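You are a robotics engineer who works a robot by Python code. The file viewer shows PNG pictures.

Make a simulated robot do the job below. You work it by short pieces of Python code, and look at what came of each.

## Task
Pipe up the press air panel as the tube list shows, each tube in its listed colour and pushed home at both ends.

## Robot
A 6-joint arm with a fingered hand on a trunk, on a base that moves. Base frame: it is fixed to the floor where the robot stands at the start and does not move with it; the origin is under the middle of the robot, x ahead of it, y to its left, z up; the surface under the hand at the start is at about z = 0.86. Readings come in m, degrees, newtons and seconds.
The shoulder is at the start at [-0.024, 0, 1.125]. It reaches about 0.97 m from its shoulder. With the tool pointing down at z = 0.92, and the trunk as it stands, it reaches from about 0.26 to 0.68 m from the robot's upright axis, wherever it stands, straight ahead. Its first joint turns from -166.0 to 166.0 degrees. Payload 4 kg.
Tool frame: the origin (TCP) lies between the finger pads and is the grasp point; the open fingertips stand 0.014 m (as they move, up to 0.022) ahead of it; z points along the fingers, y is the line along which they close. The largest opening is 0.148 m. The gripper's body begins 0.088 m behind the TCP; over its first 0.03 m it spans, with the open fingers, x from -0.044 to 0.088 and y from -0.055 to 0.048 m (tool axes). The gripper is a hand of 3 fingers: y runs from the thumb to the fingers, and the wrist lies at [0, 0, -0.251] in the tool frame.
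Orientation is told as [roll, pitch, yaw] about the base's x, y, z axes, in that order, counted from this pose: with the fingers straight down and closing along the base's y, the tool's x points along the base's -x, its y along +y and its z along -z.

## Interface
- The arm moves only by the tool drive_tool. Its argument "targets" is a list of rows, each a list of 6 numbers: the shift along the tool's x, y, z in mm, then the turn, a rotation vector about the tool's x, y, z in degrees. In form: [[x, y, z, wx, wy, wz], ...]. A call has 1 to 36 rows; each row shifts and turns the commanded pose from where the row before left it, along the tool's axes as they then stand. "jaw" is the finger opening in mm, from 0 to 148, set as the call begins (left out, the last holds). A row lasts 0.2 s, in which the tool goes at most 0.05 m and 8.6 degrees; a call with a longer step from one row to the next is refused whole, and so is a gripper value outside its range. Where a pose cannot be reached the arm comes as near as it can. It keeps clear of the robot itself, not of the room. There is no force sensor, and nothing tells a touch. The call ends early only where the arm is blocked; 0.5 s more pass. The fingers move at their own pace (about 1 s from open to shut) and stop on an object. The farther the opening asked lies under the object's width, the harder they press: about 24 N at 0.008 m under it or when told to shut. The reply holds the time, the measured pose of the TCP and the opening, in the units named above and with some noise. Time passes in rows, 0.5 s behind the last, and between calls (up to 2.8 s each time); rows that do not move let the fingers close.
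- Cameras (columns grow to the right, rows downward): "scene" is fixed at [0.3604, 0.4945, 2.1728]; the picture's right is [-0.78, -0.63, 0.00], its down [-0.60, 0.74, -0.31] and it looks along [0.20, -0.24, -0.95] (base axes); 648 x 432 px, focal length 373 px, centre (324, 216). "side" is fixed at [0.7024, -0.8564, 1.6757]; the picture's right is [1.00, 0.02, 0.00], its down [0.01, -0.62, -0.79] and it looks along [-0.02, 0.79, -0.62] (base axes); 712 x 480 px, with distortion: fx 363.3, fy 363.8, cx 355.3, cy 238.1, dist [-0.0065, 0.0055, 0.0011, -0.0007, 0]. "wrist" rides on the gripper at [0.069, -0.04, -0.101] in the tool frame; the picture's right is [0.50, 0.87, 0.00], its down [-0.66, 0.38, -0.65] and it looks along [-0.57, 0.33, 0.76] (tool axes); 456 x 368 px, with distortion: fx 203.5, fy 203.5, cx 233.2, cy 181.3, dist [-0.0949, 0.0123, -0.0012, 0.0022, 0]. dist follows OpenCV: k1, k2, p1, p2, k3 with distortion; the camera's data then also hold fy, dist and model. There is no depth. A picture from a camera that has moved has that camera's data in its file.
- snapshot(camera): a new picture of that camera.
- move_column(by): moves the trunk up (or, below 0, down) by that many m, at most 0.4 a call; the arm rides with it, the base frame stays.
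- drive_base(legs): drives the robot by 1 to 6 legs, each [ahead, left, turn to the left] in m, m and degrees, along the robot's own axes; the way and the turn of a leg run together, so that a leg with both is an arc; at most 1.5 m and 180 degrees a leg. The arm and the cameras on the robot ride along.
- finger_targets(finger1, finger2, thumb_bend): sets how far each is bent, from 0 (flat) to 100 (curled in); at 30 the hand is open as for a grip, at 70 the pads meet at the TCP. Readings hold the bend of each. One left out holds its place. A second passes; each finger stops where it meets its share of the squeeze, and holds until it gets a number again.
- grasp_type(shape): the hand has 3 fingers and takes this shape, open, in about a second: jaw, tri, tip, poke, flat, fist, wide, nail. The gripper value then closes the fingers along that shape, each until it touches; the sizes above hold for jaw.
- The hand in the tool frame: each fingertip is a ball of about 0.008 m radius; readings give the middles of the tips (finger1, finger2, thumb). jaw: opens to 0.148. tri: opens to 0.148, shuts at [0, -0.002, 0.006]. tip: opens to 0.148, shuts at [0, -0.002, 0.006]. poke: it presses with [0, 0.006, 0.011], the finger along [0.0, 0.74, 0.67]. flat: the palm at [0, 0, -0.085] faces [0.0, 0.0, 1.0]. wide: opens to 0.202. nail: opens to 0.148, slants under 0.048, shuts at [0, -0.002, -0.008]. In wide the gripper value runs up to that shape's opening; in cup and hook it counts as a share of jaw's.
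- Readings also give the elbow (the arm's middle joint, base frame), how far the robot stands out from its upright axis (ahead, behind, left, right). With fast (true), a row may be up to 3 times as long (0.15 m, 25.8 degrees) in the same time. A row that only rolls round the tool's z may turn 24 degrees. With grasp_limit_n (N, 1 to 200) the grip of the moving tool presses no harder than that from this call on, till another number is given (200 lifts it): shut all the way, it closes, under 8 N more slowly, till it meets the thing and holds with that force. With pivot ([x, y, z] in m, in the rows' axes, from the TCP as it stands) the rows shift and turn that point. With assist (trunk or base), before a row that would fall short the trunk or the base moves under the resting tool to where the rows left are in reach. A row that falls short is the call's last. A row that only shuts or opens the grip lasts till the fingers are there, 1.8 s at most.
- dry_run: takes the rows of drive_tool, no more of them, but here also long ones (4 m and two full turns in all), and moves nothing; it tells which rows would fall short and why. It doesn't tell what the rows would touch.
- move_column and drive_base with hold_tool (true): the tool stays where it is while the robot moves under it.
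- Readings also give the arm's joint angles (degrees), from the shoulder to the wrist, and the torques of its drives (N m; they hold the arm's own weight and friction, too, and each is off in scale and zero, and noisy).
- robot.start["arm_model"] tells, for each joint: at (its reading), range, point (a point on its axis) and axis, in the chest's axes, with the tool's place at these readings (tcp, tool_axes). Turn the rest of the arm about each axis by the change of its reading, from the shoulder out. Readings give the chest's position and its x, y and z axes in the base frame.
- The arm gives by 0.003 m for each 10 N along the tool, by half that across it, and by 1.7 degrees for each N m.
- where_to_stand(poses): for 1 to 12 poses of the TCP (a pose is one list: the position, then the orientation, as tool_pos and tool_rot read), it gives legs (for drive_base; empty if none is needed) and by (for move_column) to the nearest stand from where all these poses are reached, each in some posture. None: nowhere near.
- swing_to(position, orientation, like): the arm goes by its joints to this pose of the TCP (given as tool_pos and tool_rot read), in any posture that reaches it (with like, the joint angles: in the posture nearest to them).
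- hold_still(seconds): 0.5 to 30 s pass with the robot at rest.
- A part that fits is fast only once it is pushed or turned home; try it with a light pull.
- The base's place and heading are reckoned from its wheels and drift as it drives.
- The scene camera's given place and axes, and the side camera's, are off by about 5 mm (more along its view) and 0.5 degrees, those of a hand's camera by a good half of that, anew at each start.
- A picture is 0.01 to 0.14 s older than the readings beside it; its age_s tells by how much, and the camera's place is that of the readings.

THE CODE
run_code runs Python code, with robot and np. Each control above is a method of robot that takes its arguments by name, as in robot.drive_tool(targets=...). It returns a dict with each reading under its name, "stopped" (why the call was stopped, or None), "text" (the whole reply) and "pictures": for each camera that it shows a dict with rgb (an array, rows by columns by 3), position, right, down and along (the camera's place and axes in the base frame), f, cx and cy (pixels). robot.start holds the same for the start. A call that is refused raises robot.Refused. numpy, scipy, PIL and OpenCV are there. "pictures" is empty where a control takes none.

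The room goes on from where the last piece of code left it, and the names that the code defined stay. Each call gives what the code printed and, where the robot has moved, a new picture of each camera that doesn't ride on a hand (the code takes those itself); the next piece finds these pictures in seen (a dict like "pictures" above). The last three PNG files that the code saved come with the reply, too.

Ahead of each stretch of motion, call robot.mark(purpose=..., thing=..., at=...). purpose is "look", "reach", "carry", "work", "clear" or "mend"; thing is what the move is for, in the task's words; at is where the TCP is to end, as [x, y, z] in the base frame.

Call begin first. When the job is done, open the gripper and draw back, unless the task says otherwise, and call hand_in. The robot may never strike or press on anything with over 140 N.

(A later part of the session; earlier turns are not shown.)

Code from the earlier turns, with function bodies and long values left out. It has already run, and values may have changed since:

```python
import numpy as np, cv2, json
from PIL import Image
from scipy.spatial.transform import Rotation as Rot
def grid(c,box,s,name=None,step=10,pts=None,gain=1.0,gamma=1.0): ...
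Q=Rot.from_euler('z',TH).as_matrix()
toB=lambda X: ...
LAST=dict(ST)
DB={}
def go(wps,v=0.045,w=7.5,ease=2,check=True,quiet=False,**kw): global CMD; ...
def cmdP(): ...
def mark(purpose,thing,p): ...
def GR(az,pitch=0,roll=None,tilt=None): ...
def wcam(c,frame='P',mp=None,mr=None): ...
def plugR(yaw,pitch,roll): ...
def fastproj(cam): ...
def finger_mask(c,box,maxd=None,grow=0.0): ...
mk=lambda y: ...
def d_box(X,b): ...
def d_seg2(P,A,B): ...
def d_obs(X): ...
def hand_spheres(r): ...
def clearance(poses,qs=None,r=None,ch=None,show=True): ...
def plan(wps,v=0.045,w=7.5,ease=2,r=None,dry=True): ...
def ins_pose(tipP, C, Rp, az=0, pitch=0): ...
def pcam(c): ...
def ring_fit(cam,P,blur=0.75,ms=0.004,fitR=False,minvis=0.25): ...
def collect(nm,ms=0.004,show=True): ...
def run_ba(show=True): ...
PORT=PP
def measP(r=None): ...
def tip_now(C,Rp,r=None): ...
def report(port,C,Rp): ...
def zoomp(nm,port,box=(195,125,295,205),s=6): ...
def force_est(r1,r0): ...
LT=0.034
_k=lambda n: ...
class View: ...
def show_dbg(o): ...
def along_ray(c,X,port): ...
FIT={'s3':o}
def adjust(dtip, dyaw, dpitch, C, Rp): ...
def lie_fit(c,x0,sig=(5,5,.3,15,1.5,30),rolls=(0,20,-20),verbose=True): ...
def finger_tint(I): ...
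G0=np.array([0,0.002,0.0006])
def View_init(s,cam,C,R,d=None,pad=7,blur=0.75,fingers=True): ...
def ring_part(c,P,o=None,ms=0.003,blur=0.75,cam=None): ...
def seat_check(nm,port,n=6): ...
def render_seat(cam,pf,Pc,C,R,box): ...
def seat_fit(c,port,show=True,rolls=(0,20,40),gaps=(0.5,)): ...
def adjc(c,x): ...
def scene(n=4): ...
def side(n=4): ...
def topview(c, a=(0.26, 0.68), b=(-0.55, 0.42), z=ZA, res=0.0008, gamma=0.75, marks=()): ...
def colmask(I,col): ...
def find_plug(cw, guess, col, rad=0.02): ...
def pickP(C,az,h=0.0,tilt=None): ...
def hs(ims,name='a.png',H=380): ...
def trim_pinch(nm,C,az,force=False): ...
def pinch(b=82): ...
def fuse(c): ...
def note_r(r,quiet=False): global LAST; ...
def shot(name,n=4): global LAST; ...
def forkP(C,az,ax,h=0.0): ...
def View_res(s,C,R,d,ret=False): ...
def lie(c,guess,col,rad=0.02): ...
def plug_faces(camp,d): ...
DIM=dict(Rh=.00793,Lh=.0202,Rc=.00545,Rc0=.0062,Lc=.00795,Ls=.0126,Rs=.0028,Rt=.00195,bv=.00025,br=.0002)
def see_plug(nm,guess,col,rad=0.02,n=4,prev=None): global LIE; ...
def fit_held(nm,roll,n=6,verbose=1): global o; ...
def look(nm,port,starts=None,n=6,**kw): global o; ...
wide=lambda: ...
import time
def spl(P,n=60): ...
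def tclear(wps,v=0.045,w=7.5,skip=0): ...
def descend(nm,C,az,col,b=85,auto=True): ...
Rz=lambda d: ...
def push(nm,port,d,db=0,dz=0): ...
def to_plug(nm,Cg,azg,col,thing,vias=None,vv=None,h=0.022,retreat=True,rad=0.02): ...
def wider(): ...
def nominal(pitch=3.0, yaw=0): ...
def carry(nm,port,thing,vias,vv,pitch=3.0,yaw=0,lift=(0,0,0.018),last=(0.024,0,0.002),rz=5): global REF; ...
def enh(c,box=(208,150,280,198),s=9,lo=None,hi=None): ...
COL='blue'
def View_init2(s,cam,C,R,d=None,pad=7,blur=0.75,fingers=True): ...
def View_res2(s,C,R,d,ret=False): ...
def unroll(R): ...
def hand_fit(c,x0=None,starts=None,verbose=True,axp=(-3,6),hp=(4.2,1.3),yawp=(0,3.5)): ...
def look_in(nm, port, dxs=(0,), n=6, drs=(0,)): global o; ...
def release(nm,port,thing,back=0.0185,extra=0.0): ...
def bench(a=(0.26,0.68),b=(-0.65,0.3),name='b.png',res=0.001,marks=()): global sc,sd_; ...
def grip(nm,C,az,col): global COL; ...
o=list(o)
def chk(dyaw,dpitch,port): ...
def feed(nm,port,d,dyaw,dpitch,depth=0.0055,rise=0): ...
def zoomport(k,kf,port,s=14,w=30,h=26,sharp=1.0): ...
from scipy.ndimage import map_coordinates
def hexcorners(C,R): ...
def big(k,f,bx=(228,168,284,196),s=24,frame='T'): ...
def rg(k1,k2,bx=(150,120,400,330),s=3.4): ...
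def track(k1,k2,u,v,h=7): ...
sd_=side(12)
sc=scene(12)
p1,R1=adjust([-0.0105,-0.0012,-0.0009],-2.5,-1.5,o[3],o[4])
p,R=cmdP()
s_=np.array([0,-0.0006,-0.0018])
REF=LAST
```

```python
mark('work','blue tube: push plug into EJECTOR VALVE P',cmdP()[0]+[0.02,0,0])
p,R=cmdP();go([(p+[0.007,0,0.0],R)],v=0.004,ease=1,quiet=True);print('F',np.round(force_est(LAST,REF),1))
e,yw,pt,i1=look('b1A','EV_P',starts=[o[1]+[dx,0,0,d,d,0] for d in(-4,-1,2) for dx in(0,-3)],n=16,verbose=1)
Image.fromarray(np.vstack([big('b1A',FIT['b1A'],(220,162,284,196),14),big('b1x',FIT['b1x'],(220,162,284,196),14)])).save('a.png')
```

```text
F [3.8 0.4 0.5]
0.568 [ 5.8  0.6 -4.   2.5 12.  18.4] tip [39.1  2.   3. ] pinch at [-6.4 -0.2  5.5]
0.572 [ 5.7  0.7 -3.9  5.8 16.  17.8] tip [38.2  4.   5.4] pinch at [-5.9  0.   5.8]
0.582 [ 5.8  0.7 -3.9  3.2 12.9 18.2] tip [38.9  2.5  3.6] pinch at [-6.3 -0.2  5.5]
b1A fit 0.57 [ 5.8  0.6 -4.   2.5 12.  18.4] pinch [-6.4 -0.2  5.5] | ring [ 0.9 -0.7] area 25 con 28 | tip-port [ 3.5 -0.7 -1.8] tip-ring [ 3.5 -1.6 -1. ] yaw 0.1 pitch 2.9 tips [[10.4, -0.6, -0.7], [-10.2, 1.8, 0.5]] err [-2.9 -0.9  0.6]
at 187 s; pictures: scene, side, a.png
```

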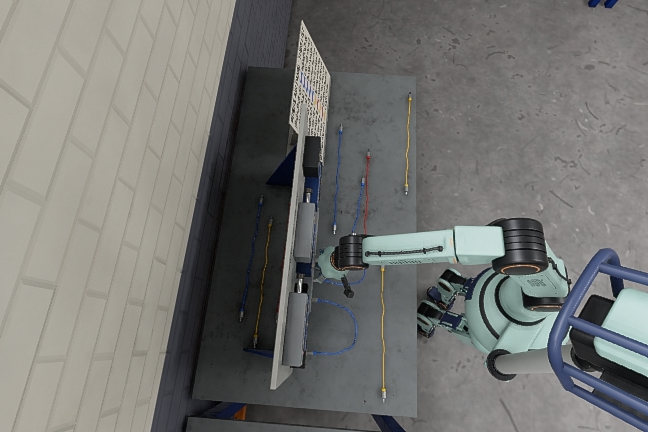

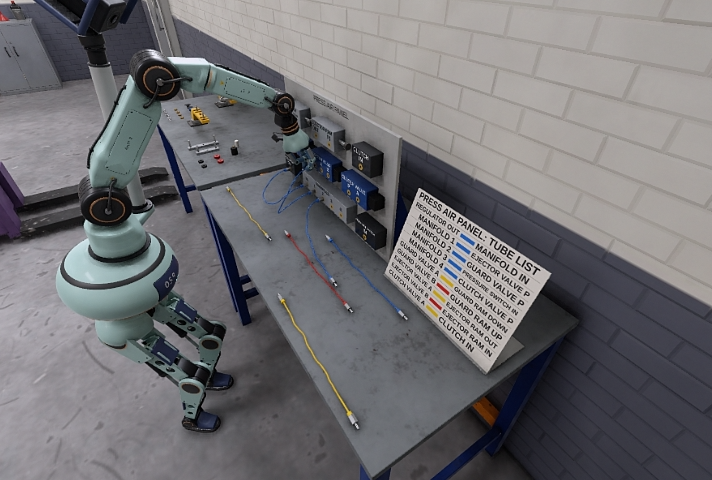

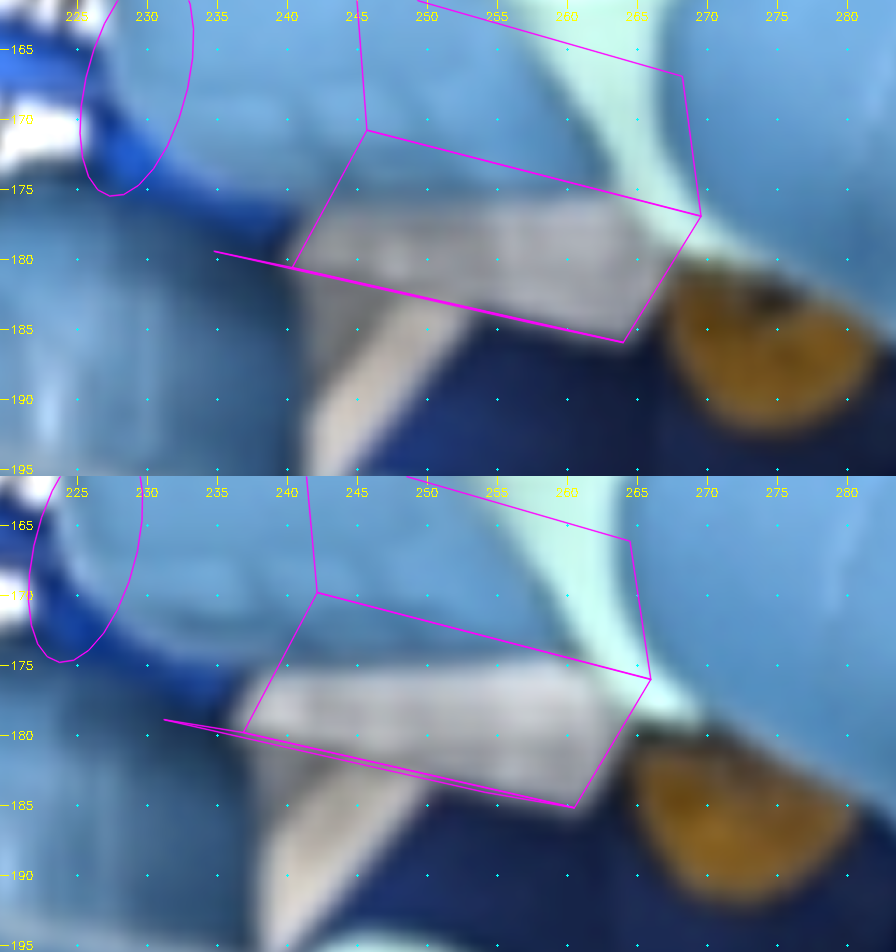

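```python
p,R=cmdP();go([(p+[0.0015,0.001,0.002],R),(p+[0.008,0.0014,0.003],R)],v=0.003,ease=1,quiet=True);print('F',np.round(force_est(LAST,REF),1))
o=list(o);o[1]=o[1]+[0,0,0,0,-2,0]
e,yw,pt,i1=look_in('b1B','EV_P',(0,-2,-4),n=10);hs([i1],H=330)
```

```text
F [6.9 0.6 0.4]
b1B fit 0.71 [ 3.6 -0.1 -4.7  2.7 10.4 16.5] pinch [-6.   0.1  6. ] ring [ 1.1 -0.4] | tip-port [ 8.3  0.1 -0.1] yaw 0.3 pitch 1.4 tips [[9.3, -1.9, -1.2], [-9.8, -0.1, -0.7]] err [-3.8 -1.   0.5]
at 189 s; pictures: scene, side, a.png
```

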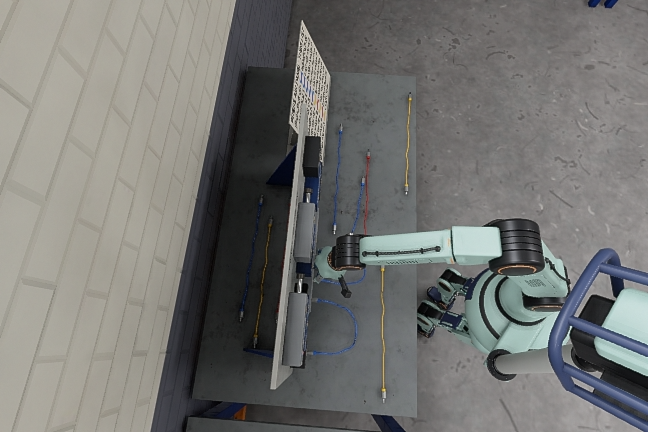

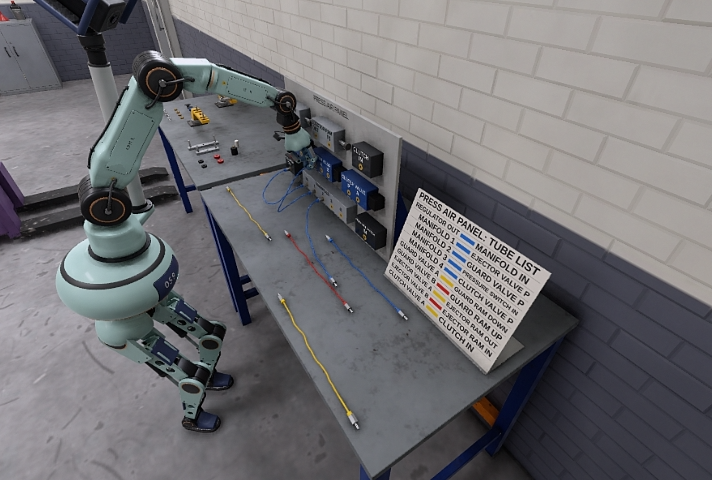

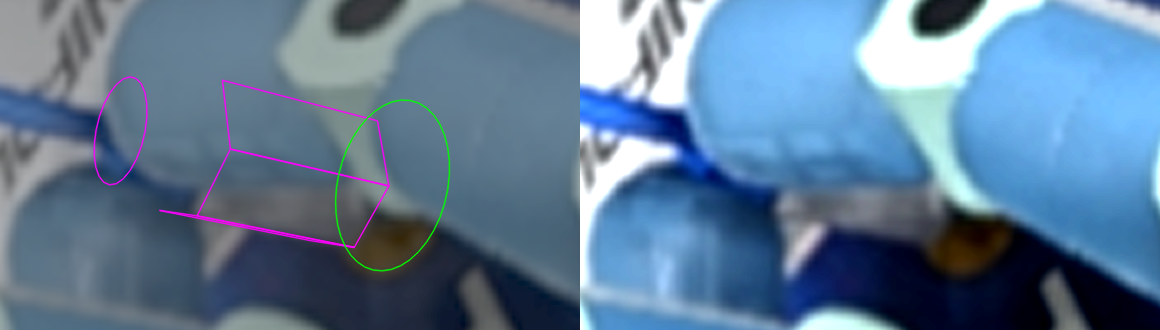

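```python
pm,Rm=measP();w_=clearance([(toB(pm+[0.010,0,0]),Q@Rm)])
if all(m>-0.001 for m,i in w_.values()):
    p,R=cmdP();go([(p+[0.013,0.0002,0.0005],R)],v=0.005,ease=1,quiet=True);print('F',np.round(force_est(LAST,REF),1))
    e,yw,pt,i1=look_in('b1C','EV_P',(-2,-4,-6),n=10);hs([i1],H=330)
```

```text
clear mm: {'finger-mid': (-2, 0), 'finger-top': (18, 0), 'hand-top': (1, 0)}
at 189 s; pictures: none, as the robot has not moved
```

```python
def lean(d,dpitch):
    p,R=cmdP();g=p+R@(o[3]-o[4][:,0]*0.005);D=Rot.from_euler('Y',-dpitch,degrees=True).as_matrix();return g+np.array(d)+D@(p-g),D@R
go([lean([0.013,0.0002,0.0004],2.2)],v=0.005,ease=1,quiet=True);print('F',np.round(force_est(LAST,REF),1))
o=list(o);o[1]=o[1]+[0,0,0,0,-3,0]
e,yw,pt,i1=look_in('b1C','EV_P',(-2,-4,-6),n=10);hs([i1],H=330)
```

```text
F [13.8 -0.2  0.6]
b1C fit 0.61 [-1.3 -0.1 -4.9  2.9  6.4 13. ] pinch [-6.1 -0.7  5.6] ring [ 0.4 -0.2] | tip-port [14.2 -0.  -0.1] yaw 0.4 pitch -0.9 tips [[9.0, -5.9, -2.9], [-11.2, -4.7, -2.5]] err [-5.9 -1.6  0.9]
at 190 s; pictures: scene, side, a.png
```

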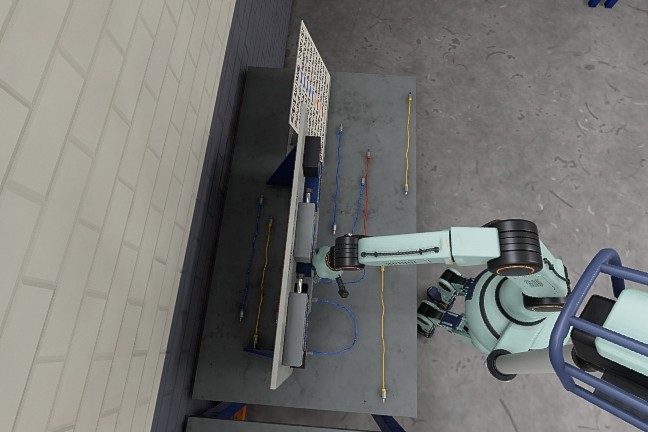

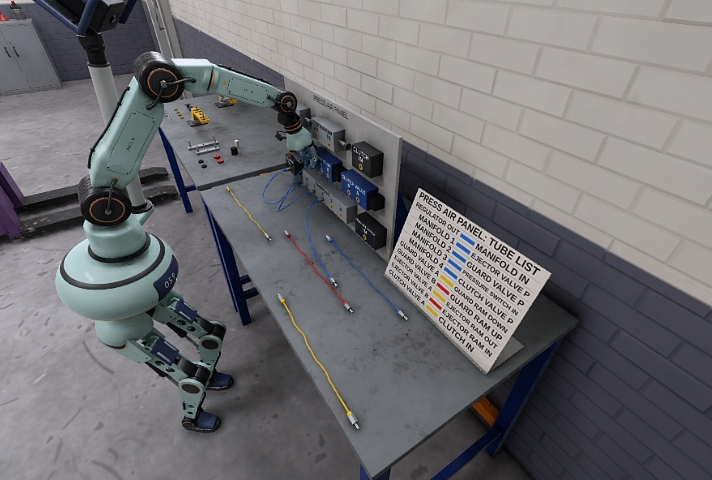

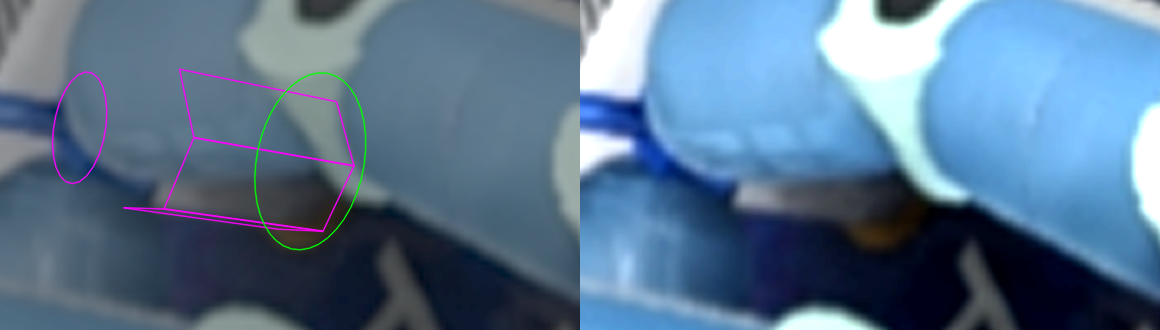

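```python
release('b1D','EV_P','blue tube at EJECTOR VALVE P',back=0.0185);bench()
```

```text
F [-5.  -0.4  0.4]
b1D fit 0.31 [ 9.8  0.5 -3.6  1.2  7.1 10.6] pinch [-9.  -1.   5.9] ring [1.5 0.4] | tip-port [13.8 -0.4  0.1] yaw -1.2 pitch 0.3 tips [[8.8, 2.3, -0.2], [-10.3, 3.1, -0.6]] err [ 0.9 -1.1  0.1]
EV_P seat: cost 0.34 gap 0.2 mm ring [-0.4  0.1] roll,yaw,pitch [16.9  0.5  1. ]
at 193 s; pictures: scene, side, a.png, b.png
```

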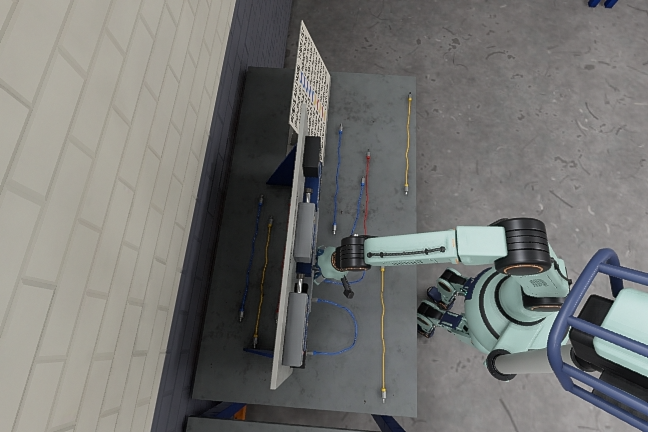

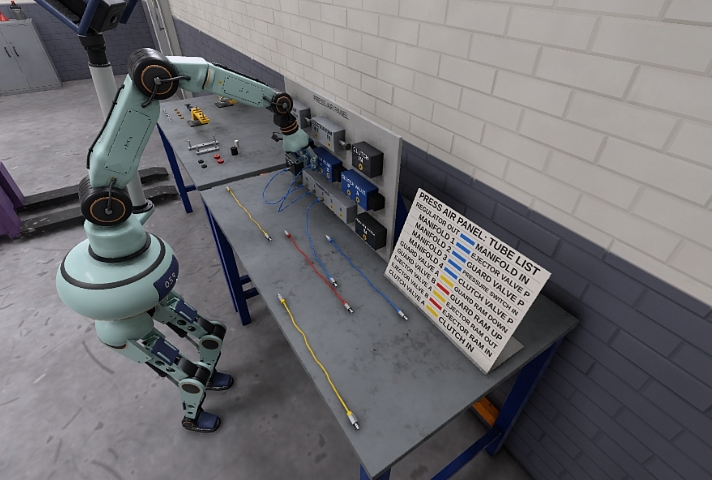

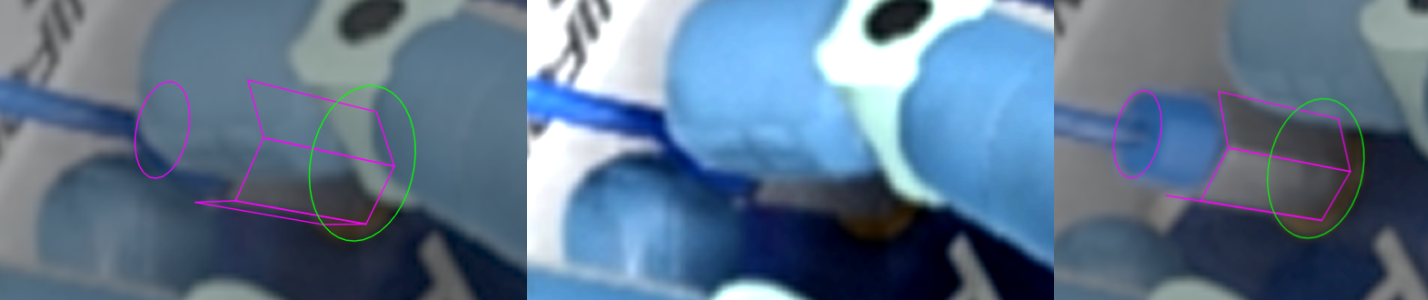

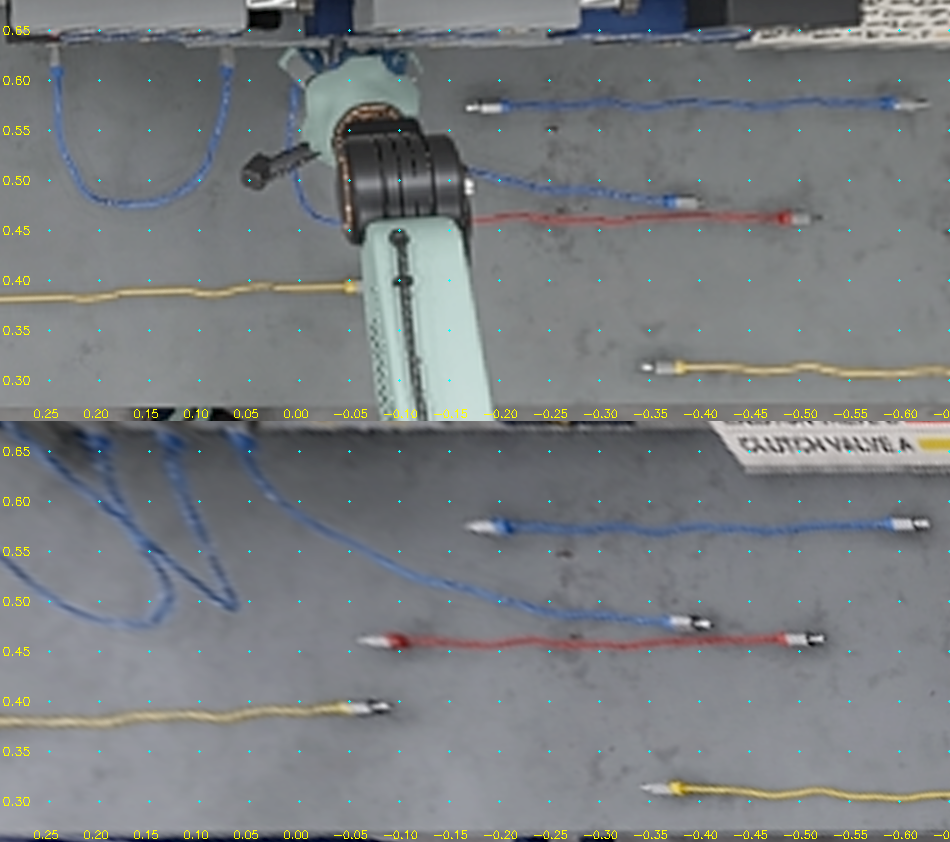

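```python
EP=dict(xr=-0.0000,xf=0.0202,g0=2.5,wt=0.6)
def Rs_(X):
    return Rot.from_euler('ZYX',np.c_[X[:,3],-X[:,4],X[:,5]],degrees=True).as_matrix()
print(np.abs(Rs_(np.array([[0,0,0,5,7,20.]]))[0]-plugR(5,7,20)).max())
class Edge:
    def __init__(s,c,frame='T'):
        s.c=c;s.t=wcam(c,frame);s.pf=fastproj(s.t);I=c['rgb'].astype(np.float32)
        Y=np.dstack([I.mean(2),0.55*(I[...,2]-0.5*(I[...,0]+I[...,1])),0.55*(I[...,0]-I[...,1])])
        x0,y0,w,h=s.box=(195,125,130,90);Y=Y[y0:y0+h,x0:x0+w];Ic=I[y0:y0+h,x0:x0+w];U=s.U=6
        Y=cv2.resize(Y,None,fx=U,fy=U,interpolation=cv2.INTER_LANCZOS4);Y=cv2.GaussianBlur(Y,(0,0),0.35*U)
        s.gx=np.gradient(Y,axis=1)*U;s.gy=np.gradient(Y,axis=0)*U
        green=((Ic[...,1]-Ic[...,0])>np.maximum(6,0.07*Ic[...,1]))&(Ic[...,1]>=Ic[...,2]-2)
        fm=finger_mask(c,s.box,None).astype(np.uint8)
        m=cv2.morphologyEx(((cv2.dilate(fm,_k(6))>0)&(finger_tint(Ic)|green)&~colmask(Ic,COL)).astype(np.uint8),cv2.MORPH_OPEN,_k(2))
        m=cv2.morphologyEx(m,cv2.MORPH_CLOSE,_k(2))|cv2.erode(fm,_k(7));s.m=m;s.dm=cv2.distanceTransform((m==0).astype(np.uint8),cv2.DIST_L2,5)
    def samples(s,C,R):
        cp=R.T@(s.t['position']-C);a=np.radians(90+60*np.arange(7));V=np.c_[np.cos(a),np.sin(a)]*DIM['Rh'];P=[];T=[];W=[];K=[];xr,xf=EP['xr'],EP['xf']
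        vis=[((V[k]+V[k+1])@(cp[1:]-(V[k]+V[k+1])/2))/np.linalg.norm(V[k]+V[k+1])/np.linalg.norm(cp[1:]) for k in range(6)]
        for k in range(6):
            if vis[k]>0 or vis[k-1]>0:
                thin=(0<vis[k]<0.16) or (0<vis[k-1]<0.16)
                for x in np.linspace(xr+0.002,xf-0.0015,18):P.append([x,*V[k]]);T.append([1,0,0]);W.append(0.35 if thin else 0.6);K.append(0)
            if vis[k]>0.25:
                for u in np.linspace(.13,.87,7):
                    for x,kk in((xr,1),(xf,2)):P.append([x,*(V[k]+(V[k+1]-V[k])*u)]);T.append([0,*(V[k+1]-V[k])]);W.append(min(1,vis[k]*1.3));K.append(kk)
        a0=np.arctan2(cp[2],cp[1])
        for d in np.r_[-95:-29:10,35:96:10]:
            an=a0+np.pi+np.radians(d);P.append([-DIM['Lc'],DIM['Rc']*np.cos(an),DIM['Rc']*np.sin(an)]);T.append([0,-np.sin(an),np.cos(an)]);W.append(0.8);K.append(3)
        for sg in(-1,1):
            an=a0+sg*np.pi/2
            for x in np.linspace(0.0055,0.011,6):P.append([-DIM['Lc']-x,DIM['Rt']*np.cos(an),DIM['Rt']*np.sin(an)]);T.append([1,0,0]);W.append(0.25);K.append(4)
        P,T,W,K=map(np.array,(P,T,W,K));T=T/np.linalg.norm(T,axis=1,keepdims=True);uv=s.pf(P@R.T+C)-s.box[:2]
        d=map_coordinates(s.dm,uv.T[::-1],order=1,mode='nearest');ok=d>1.7
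        return P[ok],T[ok],W[ok],K[ok]
    def score(s,Cs,Rs,S):
        P,T,W,K=S;X=np.einsum('nij,mj->nmi',Rs,P)+Cs[:,None];X2=X+np.einsum('nij,mj->nmi',Rs,T)*5e-4;sh=X.shape[:2]
        uv=s.pf(X.reshape(-1,3));tg=s.pf(X2.reshape(-1,3))-uv;tg/=np.linalg.norm(tg,axis=1,keepdims=True)
        q=np.round((uv-s.box[:2]+.5)*s.U-.5).astype(int);q=np.clip(q,0,[s.gx.shape[1]-1,s.gx.shape[0]-1]);gx=s.gx[q[:,1],q[:,0]];gy=s.gy[q[:,1],q[:,0]]
        gn_=((gx*-tg[:,1:]+gy*tg[:,:1])**2).sum(1);gt=((gx*tg[:,:1]+gy*tg[:,1:])**2).sum(1)
        return (np.log(1+gn_/(EP['g0']**2+1.5*gt)).reshape(sh)*W).sum(1)*EP['wt']
def edge_fit(c,x0,roll_sd=12,tie=None,lat=(-0.3,0.45),hp=(5.5,0.8),ang=((0,4),(5,7)),seed=0,N=2500,show=True):
    rng=np.random.default_rng(seed);E=Edge(c);B=GR(0).T;G=np.mean(c['r']['fingertips'][:2],0)*[0.5,1,1];g=(G-G0)@B*1e3
    def logp(X,S):
        Cs=G0+X[:,:3]@B.T*1e-3;R0=Rs_(X*[1,1,1,1,1,0]);Rs=B@Rs_(X);v=np.einsum('ni,nij->nj',g-X[:,:3],R0)
        lp=-0.5*(((v[:,1]-lat[0])/lat[1])**2+((v[:,2]-hp[0])/hp[1])**2+((v[:,0]+5.5)/2.5)**2+((X[:,3]-ang[0][0])/ang[0][1])**2+((X[:,4]-ang[1][0])/ang[1][1])**2+((X[:,5]-x0[5])/roll_sd)**2)
        if tie is not None:lp=lp+tie(Cs,Rs)
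        return E.score(Cs,Rs,S)+lp
    pose=lambda x:(G0+B@x[:3]*1e-3,B@plugR(*x[3:6]))
    mu=np.array(x0,float);sd=np.array([1.5,.7,1.0,3.5,4.5,min(roll_sd,10)])
    for rnd in range(2):
        S=E.samples(*pose(mu));X=mu+rng.normal(size=(N,6))*sd*(1 if rnd==0 else 0.6);lp=logp(X,S);be=0.12
        for it in range(16):
            b2=min(1,be*1.28);w=np.exp((lp-lp.max())*(b2-be if it else b2));be=b2;i=rng.choice(N,N,p=w/w.sum());X,lp=X[i],lp[i]
            for k in range(2):
                Xn=X+(X[rng.permutation(N)]-X[rng.permutation(N)])*rng.choice([0.25,0.6],(N,1))+rng.normal(size=(N,6))*sd*0.01;ln=logp(Xn,S);ac=np.log(rng.random(N))<(ln-lp)*be;X[ac]=Xn[ac];lp[ac]=ln[ac]
        mu=np.median(X,0)
    mu=X.mean(0);C,R=pose(mu);tips=X[:,:3]+Rs_(X)[:,:,0]*LT*1e3;u=(tips[:,1]+tips[:,2])/1.414;v=(tips[:,2]-tips[:,1])/1.414
    info=dict(su=u.std(),sv=v.std(),n=np.bincount(S[3],minlength=5),S=S,E=E,pinch=(G-C)@unroll(R)*1e3,sd=X.std(0))
    return [-lp.mean(),mu,info,C,R]
def ring_free(c,port,f):
    f_=ring_part(c,PORT[port],f);return PORT[port] if(f_['area']<8 or f_['con']<6) else f_['P']
t0=time.time();EV={}
TEST=[('v3','REG'),('v4','REG'),('v5','REG'),('v6','REG'),('v7','REG'),('a3c','M_IN'),('a3d','M_IN'),('a3e','M_IN'),('a3g','M_IN'),('b2e','M2'),('b2f','M2'),('b2g','M2'),('b1g','M1'),('b1h','M1'),('b1i','M1'),('b1j','M1'),('b1A','EV_P'),('b1B','EV_P'),('b1C','EV_P'),('b1z','EV_P'),('b1m','EV_P'),('b1o','EV_P'),('b1n','EV_P'),('b1q','EV_P'),('b1r','EV_P'),('b1t','EV_P'),('b1x','EV_P')]
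ROL={'REG':2,'M_IN':40,'M2':9,'M1':-8,'EV_P':17}
def test(T=TEST,**kw):
  for k,pt_ in T:
    g=(np.mean(DB[k]['r']['fingertips'][:2],0)-G0)@GR(0).T*1e3
    f=EV[k]=edge_fit(DB[k],[g[0]+6,0.3,g[2]-5,0,5,ROL[pt_]],N=1200,**kw);t,yw,pt=tip_now(f[3],f[4],DB[k]['r']);e=(t-PORT[pt_])*1e3
    print(k,np.round(f[1],1),'pinch',np.round(f[2]['pinch'],1),'tip',np.round(e,1),'u %.1f+-%.1f v %.1f+-%.1f'%((e[1]+e[2])/1.414,f[2]['su'],(e[2]-e[1])/1.414,f[2]['sv']),'yp %.1f %.1f'%(yw,pt),f[2]['n'])
test();print(time.time()-t0)
```

```text
0.0
v3 [ 3.3  0.5 -4.1  2.   4.4  1.8] pinch [-7.1  0.   4.6] tip [ 9.1 -0.2  0.3] u 0.0+-2.9 v 0.4+-0.7 yp 2.3 0.9 [25  1  0  8 12]
v4 [-0.   0.1 -5.  -0.4  2.7  0.6] pinch [-6.3 -0.1  4.8] tip [14.5 -1.3 -1.9] u -2.3+-2.6 v -0.4+-0.5 yp -0.0 -0.8 [23  3  2  5 12]
v5 [-2.3  0.2 -4.7 -0.2  3.2  0.1] pinch [-5.6 -0.   4.8] tip [13.9 -0.7 -1. ] u -1.2+-2.5 v -0.2+-0.5 yp 0.1 -0.3 [22  1  0  8 12]
v6 [ 6.7  0.4 -4.1  0.4  3.4  2.1] pinch [-7.2 -0.1  4.9] tip [14.1 -0.8 -0.6] u -1.0+-2.6 v 0.2+-0.9 yp 0.7 0.1 [31  8  3  5 12]
v7 [ 8.5  0.7 -3.5  2.   3.8  6.8] pinch [-7.4 -0.3  5.3] tip [13.4  0.3 -0.8] u -0.3+-2.9 v -0.8+-1.2 yp 2.2 0.6 [29  1  0  7 12]
a3c [ 3.6 -0.5 -5.2 -7.4 -0.9 40.3] pinch [-3.8 -0.1  5.2] tip [ 8.9  0.7 -0.6] u 0.1+-1.1 v -0.9+-0.4 yp -0.7 3.6 [27  6  7 12 12]
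a3d [ 1.  -0.6 -6.3 -6.6 -1.1 41.3] pinch [-5.   0.1  4.6] tip [13.1 -0.3 -0.7] u -0.7+-1.1 v -0.3+-0.4 yp 0.2 3.2 [29  6  7 13 12]
a3e [-2.1  0.1 -5.4 -5.5 -1.2 41.7] pinch [-3.8  0.1  4.7] tip [16.2  0.5 -0.6] u -0.1+-1.4 v -0.8+-0.4 yp 1.3 3.2 [27  6  6 13 12]
a3g [ 3.4 -0.4 -5.5 -5.7 -1.8 40.5] pinch [-2.9  0.1  5. ] tip [15.3 -0.5  0. ] u -0.3+-1.2 v 0.4+-0.4 yp 1.0 2.7 [26  6  6 12 12]
b2e [ 5.   0.4 -4.8  2.8  4.7 15.7] pinch [-6.4 -0.4  5.6] tip [5.6 2.  0.1] u 1.5+-2.6 v -1.3+-0.4 yp 2.7 0.5 [27  1  0  9 12]
b2f [-1.3  0.1 -5.3  1.9  4.  17.5] pinch [-6.1 -0.1  5.2] tip [14.3  1.3 -0.6] u 0.5+-2.3 v -1.4+-1.0 yp 1.9 -0.3 [27  2  0  8 12]
b2g [ 8.8  0.4 -4.3  0.6  2.4 15.1] pinch [-7.  -0.2  5.1] tip [13.4  0.2 -1.9] u -1.2+-2.9 v -1.5+-0.6 yp 0.6 -1.6 [30  1  0  7 12]
b1g [ 6.1  0.3 -5.8 -0.3  5.3 -5.9] pinch [-6.2 -0.5  6. ] tip [ 5.2 -0.  -1.4] u -1.0+-2.9 v -1.0+-0.9 yp 1.6 1.6 [18  0  4  8 12]
b1h [ 2.9  0.3 -6.2  1.2  7.2 -8.5] pinch [-5.4 -0.4  6. ] tip [7.4 0.8 0.2] u 0.6+-2.5 v -0.4+-0.6 yp 3.1 3.4 [15  2  1 10 12]
b1i [ -1.2   0.6  -6.1  -0.7   4.4 -10.3] pinch [-4.8 -0.4  5.9] tip [14.   0.3  0.4] u 0.5+-2.1 v 0.1+-0.4 yp 1.2 0.6 [15  1  2 11 12]
b1j [  7.5   0.5  -5.3  -0.    4.6 -12.7] pinch [-5.8 -0.3  5.5] tip [12.9  0.5  0.5] u 0.7+-2.7 v 0.0+-0.7 yp 1.9 1.1 [16  1  2  9 12]
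b1A [ 6.7  0.9 -3.9  2.9 12.5 18.7] pinch [-7.2 -0.5  5.6] tip [ 4.4 -0.2 -1.5] u -1.2+-2.8 v -0.9+-0.6 yp 0.4 3.5 [30  1  0  7 12]
b1B [ 5.   0.2 -4.2  0.6  6.6 17.2] pinch [-7.9 -0.2  5.3] tip [ 9.8 -0.9 -2.1] u -2.1+-2.8 v -0.9+-0.6 yp -1.8 -2.4 [26  0  0  6 12]
b1C [-1.  -0.1 -5.6  0.3  2.1 24.1] pinch [-6.8 -0.4  5.8] tip [14.3 -1.6 -3.4] u -3.5+-3.2 v -1.3+-1.3 yp -2.2 -5.2 [ 7  0  0  3 12]
b1z [ 6.   0.4 -4.4  1.4  8.4 15.3] pinch [-6.  -0.3  5.5] tip [-1.3 -2.4 -3.8] u -4.4+-3.7 v -1.0+-1.2 yp -1.1 -0.5 [17  1  0  7 12]
b1m [ 7.3  0.5 -5.1  0.2  9.  19.9] pinch [-6.4 -0.5  6.3] tip [-3.6 -0.1  1.5] u 1.0+-2.4 v 1.1+-0.5 yp -1.0 5.1 [36  2  0  8 12]
b1o [ 6.7  0.7 -5.   1.8 10.9 18.4] pinch [-6.3 -0.5  6.2] tip [-1.7  2.8  0.5] u 2.3+-3.0 v -1.7+-0.8 yp 1.9 3.6 [16  2  0  7 12]
b1n [ 3.8  0.9 -4.8  3.9 12.8 17.7] pinch [-6.5 -0.6  6.2] tip [-0.4  3.2  3.8] u 5.0+-2.8 v 0.4+-0.6 yp 4.0 5.3 [33  2  0  7 12]
b1q [ 3.1  0.5 -4.7  2.3 10.  19.1] pinch [-5.6 -0.6  6.2] tip [0.3 2.9 0.7] u 2.6+-2.8 v -1.5+-1.0 yp 2.4 2.4 [17  2  0  7 12]
b1r [ 3.   0.5 -4.6  2.9 10.4 18.6] pinch [-6.3 -0.5  6.1] tip [0.3 2.5 2. ] u 3.2+-2.8 v -0.3+-0.8 yp 2.9 3.0 [29  1  0  6 12]
b1t [ 3.4  0.9 -4.6  3.6 11.8 18. ] pinch [-5.4 -0.6  6.1] tip [0.2 2.5 1.1] u 2.5+-2.5 v -1.0+-0.6 yp 3.6 4.3 [35  2  0  5 12]
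b1x [ 3.6  0.1 -5.1  0.9  8.7 18.6] pinch [-6.2 -0.5  6. ] tip [ 0.6 -0.4 -1.6] u -1.4+-3.8 v -0.8+-0.9 yp 1.0 1.2 [28  1  0  7 12]
56.48568677902222
at 193 s; pictures: none, as the robot has not moved
```

```python
def showE(k,f,s=8):
    E=f[2]['E'];S=f[2]['S'];x0,y0,w,h=E.box;I=enh(DB[k],(x0+10,y0+15,x0+w-25,y0+h-10),s).copy()
    for ct in cv2.findContours(cv2.resize(E.m,None,fx=s,fy=s,interpolation=cv2.INTER_NEAREST),cv2.RETR_LIST,cv2.CHAIN_APPROX_NONE)[0]:cv2.polylines(I,[ct-[10*s,15*s]],True,(0,255,0),1)
    for u in E.pf(S[0]@f[4].T+f[3]):cv2.circle(I,(int((u[0]-x0-10+.5)*s),int((u[1]-y0-15+.5)*s)),1,(255,0,255),-1)
    return I
Image.fromarray(np.vstack([np.hstack([showE(k,EV[k]) for k in r_]) for r_ in(('b1m','b2e'),('v3','a3d'))])).save('a.png')
Image.fromarray(grid(DB['b1lh'],(205,130,325,215),10,None,5)).save('b.png')
```

```text
at 193 s; pictures: a.png, b.png
```

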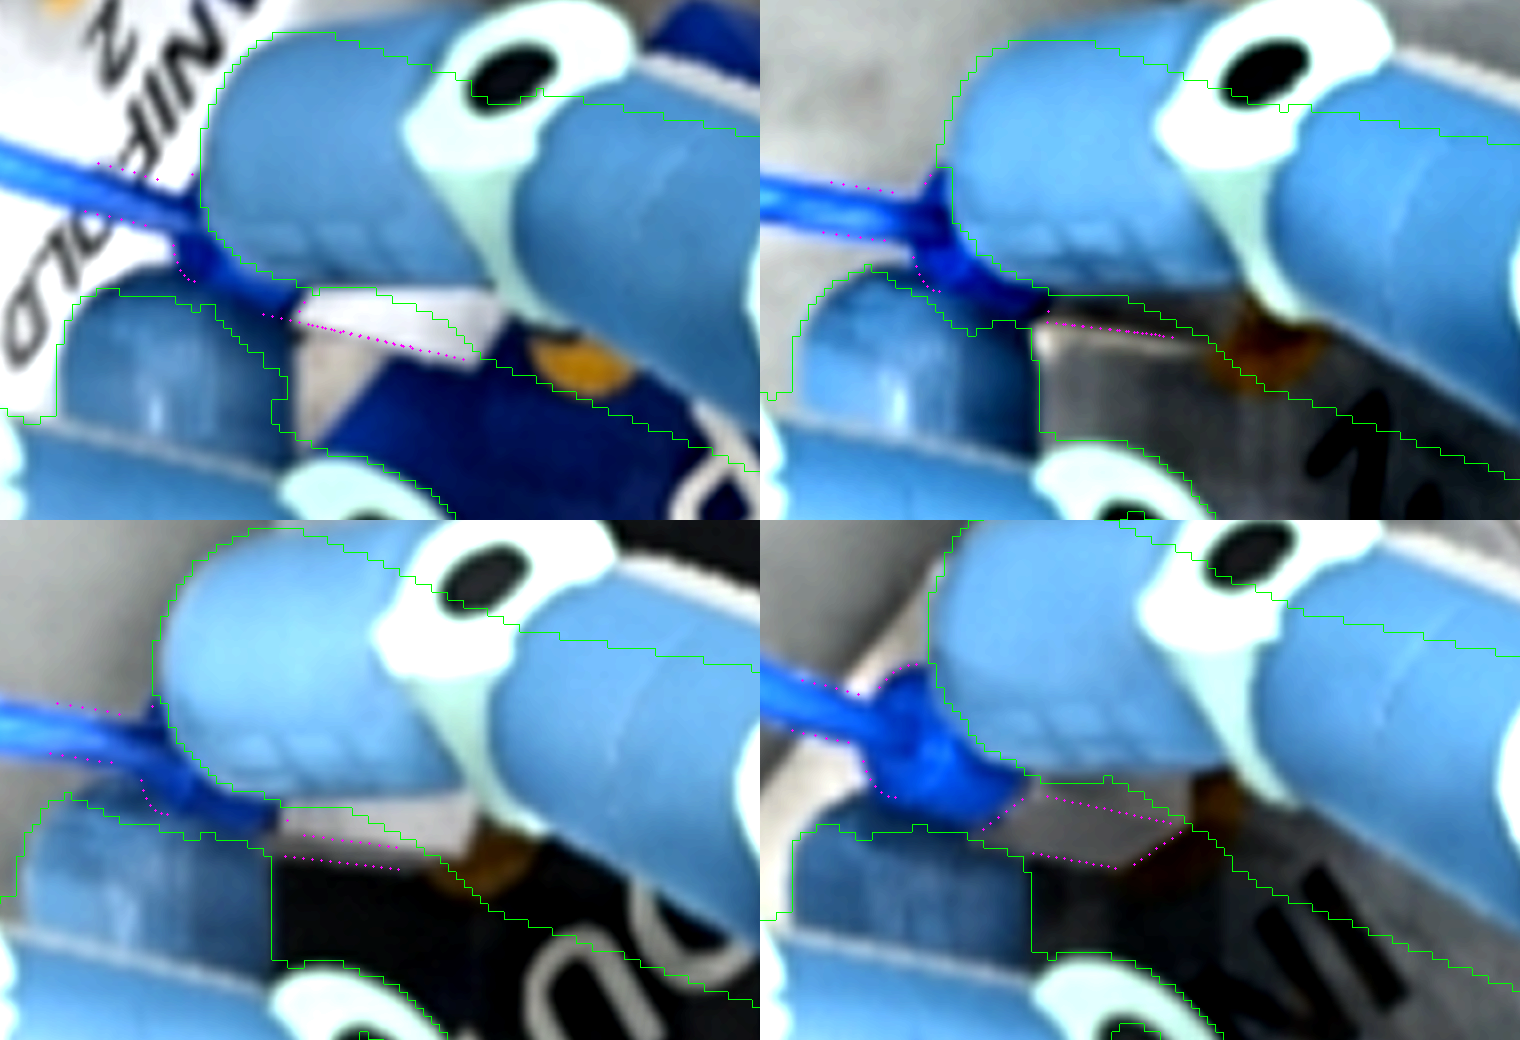

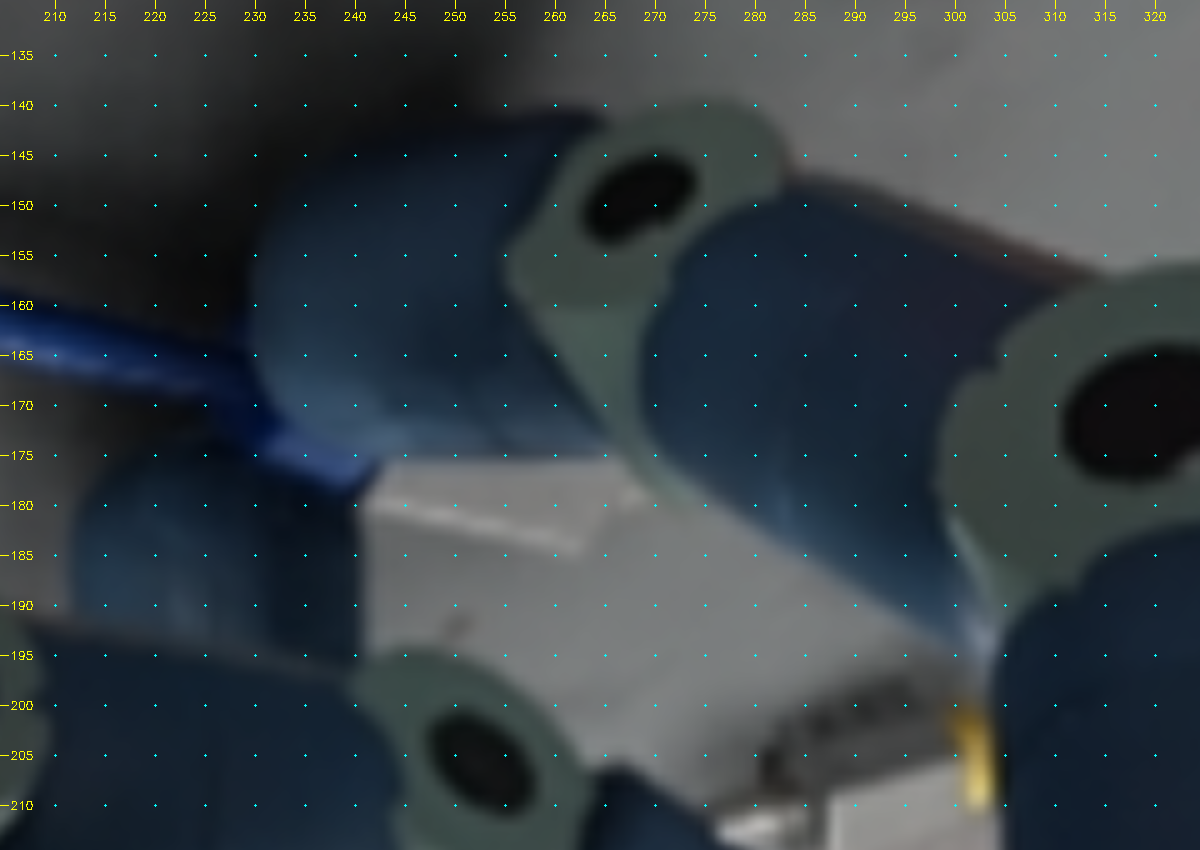

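```python
F1P=np.array([(229.3,160),(230.5,166),(233,170.5),(237,173.5),(242,175.4),(254,175.4),(266,175.3),(268.5,177.6),(273,179.2),(282,184.2),(302,196.5),(330,215),(330,156),(315,157),(290,147.5),(283.5,146.5),(281,141.5),(275,139.3),(265,141.5),(261,140.3),(243,143.5),(235,148),(230.5,154)])
F2P=np.array([(211.5,186),(213,179),(218,174.5),(225,173),(232,176),(240,179.5),(241,200),(211,200)])
THP=np.array([(190,190),(212,192),(240,197),(246,194.5),(254,196.5),(262,205),(268,206),(290,220),(190,220)])
def feat(I):
    I=cv2.GaussianBlur(I.astype(np.float32),(0,0),0.6)+6;return np.dstack([np.log(I[...,1])*0.5,np.log(I[...,1]/I[...,2])*2.5])
FT0=feat(DB['b1lh']['rgb'])
def match(F,bx,rng_):
    x0,y0,x1,y1=bx;T=FT0[y0:y1,x0:x1];S_=F[y0-rng_:y1+rng_,x0-rng_:x1+rng_];r=cv2.matchTemplate(S_,T,cv2.TM_CCOEFF_NORMED)
    r=cv2.resize(r,None,fx=5,fy=5,interpolation=cv2.INTER_CUBIC);j,i=np.unravel_index(r.argmax(),r.shape);return np.array([(i+.5)/5-.5-rng_,(j+.5)/5-.5-rng_])
def f1_poly(c):
    if 'f1p' in c:return c['f1p']
    F=feat(c['rgb']);dD=match(F,(253,145,277,172),14);dP=match(F,(296,163,333,190),12);I=c['rgb'].astype(np.float32)
    tint=cv2.GaussianBlur((finger_tint(I)&~colmask(I,COL)).astype(np.float32),(0,0),0.6);best=None
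    def shifted(dT):
        return F1P+np.c_[[np.interp(F1P[:,0],[232,268,319],[dT[k],dD[k],dP[k]]) for k in(0,1)]].T
    for dx in np.arange(-4,4.1,.5):
        for dy in np.arange(-3,3.1,.5):
            P=shifted(dD+[dx,dy]);Q_=spl2(np.vstack([P[-2:],P[:6]]));n=np.gradient(Q_,axis=0)[:,::-1]*[1,-1];n/=np.linalg.norm(n,axis=1,keepdims=True)
            s_=(map_coordinates(tint,(Q_+n).T[::-1],order=1)-map_coordinates(tint,(Q_-n).T[::-1],order=1)).mean()-0.004*(dx*dx+dy*dy)
            if best is None or s_>best[0]:best=(s_,P)
    c['f1p']=best[1];return best[1]
def spl2(P,n=40):
    s=np.r_[0,np.cumsum(np.linalg.norm(np.diff(P,axis=0),axis=1))];u=np.linspace(0,s[-1],n);return np.c_[np.interp(u,s,P[:,0]),np.interp(u,s,P[:,1])]
def polydist(P,box):
    # signed distance in px, >0 outside
    x0,y0,w,h=box;U=4;L=np.zeros((h*U,w*U),np.uint8);cv2.fillPoly(L,[np.round(((P-[x0,y0]+.5)*U-.5)*16).astype(np.int32)],1,cv2.LINE_8,4)
    d=(cv2.distanceTransform(1-L,cv2.DIST_L2,5)-cv2.distanceTransform(L,cv2.DIST_L2,5))/U;return cv2.resize(np.clip(d,-50,50),(w,h),interpolation=cv2.INTER_AREA)
def fdist(c,box,f2=True):
    d=np.minimum(polydist(f1_poly(c),box),polydist(THP,box));x0,y0,w,h=box;I=c['rgb'][y0:y0+h,x0:x0+w].astype(np.float32)
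    if f2:
        m=(polydist(F2P,box)<9)&finger_tint(I)&~colmask(I,COL)&(np.arange(x0,x0+w)[None]<249)&(d>1.5);m=cv2.morphologyEx(m.astype(np.uint8),cv2.MORPH_OPEN,_k(2))
        d=np.minimum(d,cv2.distanceTransform(1-m,cv2.DIST_L2,5)-0.3)
    return d
_E0=Edge.__init__
def E_init(s,c,frame='T'):
    _E0(s,c,frame);d=fdist(c,s.box);s.dm=d+0.4;s.m=(d<0).astype(np.uint8)
Edge.__init__=E_init
t0=time.time();test();print(time.time()-t0)
Image.fromarray(np.vstack([np.hstack([showE(k,EV[k],7) for k in r_]) for r_ in(('b1m','b2e','b1g'),('v3','a3d','b1C'))])).save('a.png')
```

```text
v3 [ 2.9  0.5 -4.2  1.7  3.8  3.5] pinch [-6.8  0.   4.6] tip [ 8.7 -0.4 -0.2] u -0.4+-2.0 v 0.2+-0.7 yp 2.1 0.3 [32  2  3  7 12]
v4 [-0.7 -0.4 -5.4 -4.7 -2.7  0.7] pinch [-6.  -0.   4.7] tip [13.5 -4.4 -5.5] u -7.0+-1.7 v -0.7+-0.4 yp -4.4 -6.1 [29  4 12  6 12]
v5 [-2.6  0.  -4.9 -1.6  1.5  1.1] pinch [-5.5  0.1  4.8] tip [13.6 -1.7 -2.2] u -2.8+-2.0 v -0.3+-0.5 yp -1.3 -2.0 [30  2 12  7 12]
v6 [ 6.3  0.2 -4.1 -0.5  2.8  1.9] pinch [-6.9 -0.1  4.9] tip [13.7 -1.6 -1. ] u -1.8+-2.0 v 0.4+-0.5 yp -0.3 -0.5 [36  2  4  6 12]
v7 [ 8.6  0.6 -3.6  1.   3.1  7.4] pinch [-7.5 -0.3  5.3] tip [13.6 -0.4 -1.3] u -1.2+-2.3 v -0.6+-1.1 yp 1.2 -0.2 [32  2  4  7 12]
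a3c [ 3.7 -0.6 -5.2 -7.4 -0.9 40.6] pinch [-3.8  0.   5.2] tip [ 8.9  0.7 -0.6] u 0.1+-0.8 v -0.9+-0.4 yp -0.6 3.5 [30  6 11 14 12]
a3d [ 1.  -0.6 -6.3 -6.6 -1.2 41.4] pinch [-5.   0.2  4.6] tip [13.1 -0.3 -0.8] u -0.8+-0.7 v -0.4+-0.4 yp 0.2 3.2 [30  7 11 13 12]
a3e [-2.1  0.  -5.5 -5.8 -1.3 43.3] pinch [-3.8  0.1  4.8] tip [16.2  0.2 -0.8] u -0.4+-0.9 v -0.7+-0.4 yp 1.0 3.1 [32  7 12 12 12]
a3g [ 3.3 -0.3 -5.4 -5.3 -1.6 41.7] pinch [-2.8  0.1  5. ] tip [15.2 -0.2  0.2] u -0.0+-0.8 v 0.3+-0.4 yp 1.5 3.0 [30  7 10 12 12]
b2e [ 5.   0.2 -4.9  2.5  4.5 16.4] pinch [-6.4 -0.3  5.7] tip [ 5.6  1.7 -0.1] u 1.2+-1.6 v -1.3+-0.4 yp 2.5 0.3 [33  2  4  9 12]
b2f [-1.5 -0.1 -4.9  0.6  4.1 23.6] pinch [-5.9 -0.1  4.8] tip [14.2  0.4 -0.1] u 0.2+-1.4 v -0.3+-0.8 yp 0.5 -0.2 [33  5  7  8 12]
b2g [ 8.9  0.5 -4.2  1.9  3.5 15.8] pinch [-7.  -0.1  5.2] tip [13.5  1.  -1.2] u -0.1+-1.8 v -1.5+-0.4 yp 1.8 -0.5 [32  2  4  9 12]
b1g [ 6.5  0.5 -6.7  1.1 -0.1  8.5] pinch [-7.1 -0.6  6.2] tip [ 5.4  1.  -5.4] u -3.1+-3.4 v -4.6+-3.9 yp 3.0 -3.9 [24  0  0 10 12]
b1h [ 3.3  0.6 -6.7  1.7  4.5  2.2] pinch [-6.  -0.6  6.3] tip [ 7.8  1.3 -2. ] u -0.5+-3.3 v -2.3+-2.7 yp 3.6 0.7 [11  0  0 10 12]
b1i [-1.2  0.8 -6.2  0.3  4.6 -1.5] pinch [-4.7 -0.5  6. ] tip [13.9  1.   0.4] u 1.0+-3.1 v -0.5+-2.1 yp 2.2 0.8 [ 0  0  0 14 12]
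b1j [ 7.4  0.6 -5.5  0.7  4.7 -4. ] pinch [-5.7 -0.3  5.7] tip [12.8  0.9  0.5] u 1.0+-3.1 v -0.3+-2.3 yp 2.5 1.2 [ 1  0  0 13 12]
b1A [ 6.7  0.8 -4.3  2.2 11.7 24.6] pinch [-7.2 -0.4  5.9] tip [ 4.4 -0.7 -2.4] u -2.2+-1.4 v -1.2+-0.6 yp -0.2 2.6 [18  3  6  7 12]
b1B [ 4.3  0.  -4.6 -0.5  5.  21.6] pinch [-7.2 -0.2  5.4] tip [ 8.9 -1.6 -3.3] u -3.4+-2.3 v -1.2+-0.8 yp -2.9 -4.0 [18  2  5  7 12]
b1C [-1.7 -0.4 -6.2 -1.9 -1.  28.3] pinch [-6.5 -0.4  6. ] tip [13.3 -3.2 -5.6] u -6.2+-2.5 v -1.7+-0.8 yp -4.5 -8.2 [16  2  5  3 12]
b1z [ 6.6  0.5 -4.1  3.3 12.1 16.2] pinch [-6.3 -0.3  5.6] tip [-0.7 -1.1 -1.4] u -1.8+-1.4 v -0.1+-0.8 yp 0.9 3.2 [18  2  5  7 12]
b1m [ 7.4  0.4 -5.1 -0.2  9.4 18.8] pinch [-6.5 -0.5  6.3] tip [-3.5 -0.4  1.7] u 1.0+-1.1 v 1.5+-0.5 yp -1.4 5.6 [18  2  5  7 12]
b1o [ 6.6  0.6 -5.1  1.4 10.5 19.8] pinch [-6.3 -0.5  6.3] tip [-1.7  2.5  0.1] u 1.8+-1.0 v -1.7+-0.5 yp 1.5 3.2 [18  3  5  7 12]
b1n [ 4.1  0.3 -5.4  0.2  8.9 20. ] pinch [-7.1 -0.5  6.3] tip [-0.   0.5  0.9] u 1.0+-1.5 v 0.3+-0.5 yp 0.3 1.4 [36  2  6  7 12]
b1q [ 3.4  0.2 -4.9  0.6  8.3 20.4] pinch [-6.  -0.5  6.3] tip [ 0.7  1.7 -0.6] u 0.8+-1.5 v -1.6+-0.7 yp 0.8 0.8 [18  2  6  7 12]
b1r [ 2.7  0.3 -4.6  1.3  9.8 18.3] pinch [-6.  -0.5  6. ] tip [-0.   1.4  1.7] u 2.2+-1.0 v 0.2+-0.6 yp 1.4 2.4 [18  2  6  6 12]
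b1t [ 3.7  0.6 -5.   1.5 10.  18.9] pinch [-5.9 -0.5  6.3] tip [ 0.6  1.  -0.3] u 0.5+-1.4 v -0.9+-0.6 yp 1.5 2.6 [36  2  5  7 12]
b1x [ 3.3  0.4 -4.8  3.  12.8 18.8] pinch [-5.6 -0.5  6.1] tip [0.2 1.  1.2] u 1.6+-1.2 v 0.1+-0.7 yp 3.0 5.3 [18  3  6  7 12]
59.27139139175415
at 193 s; pictures: a.png
```

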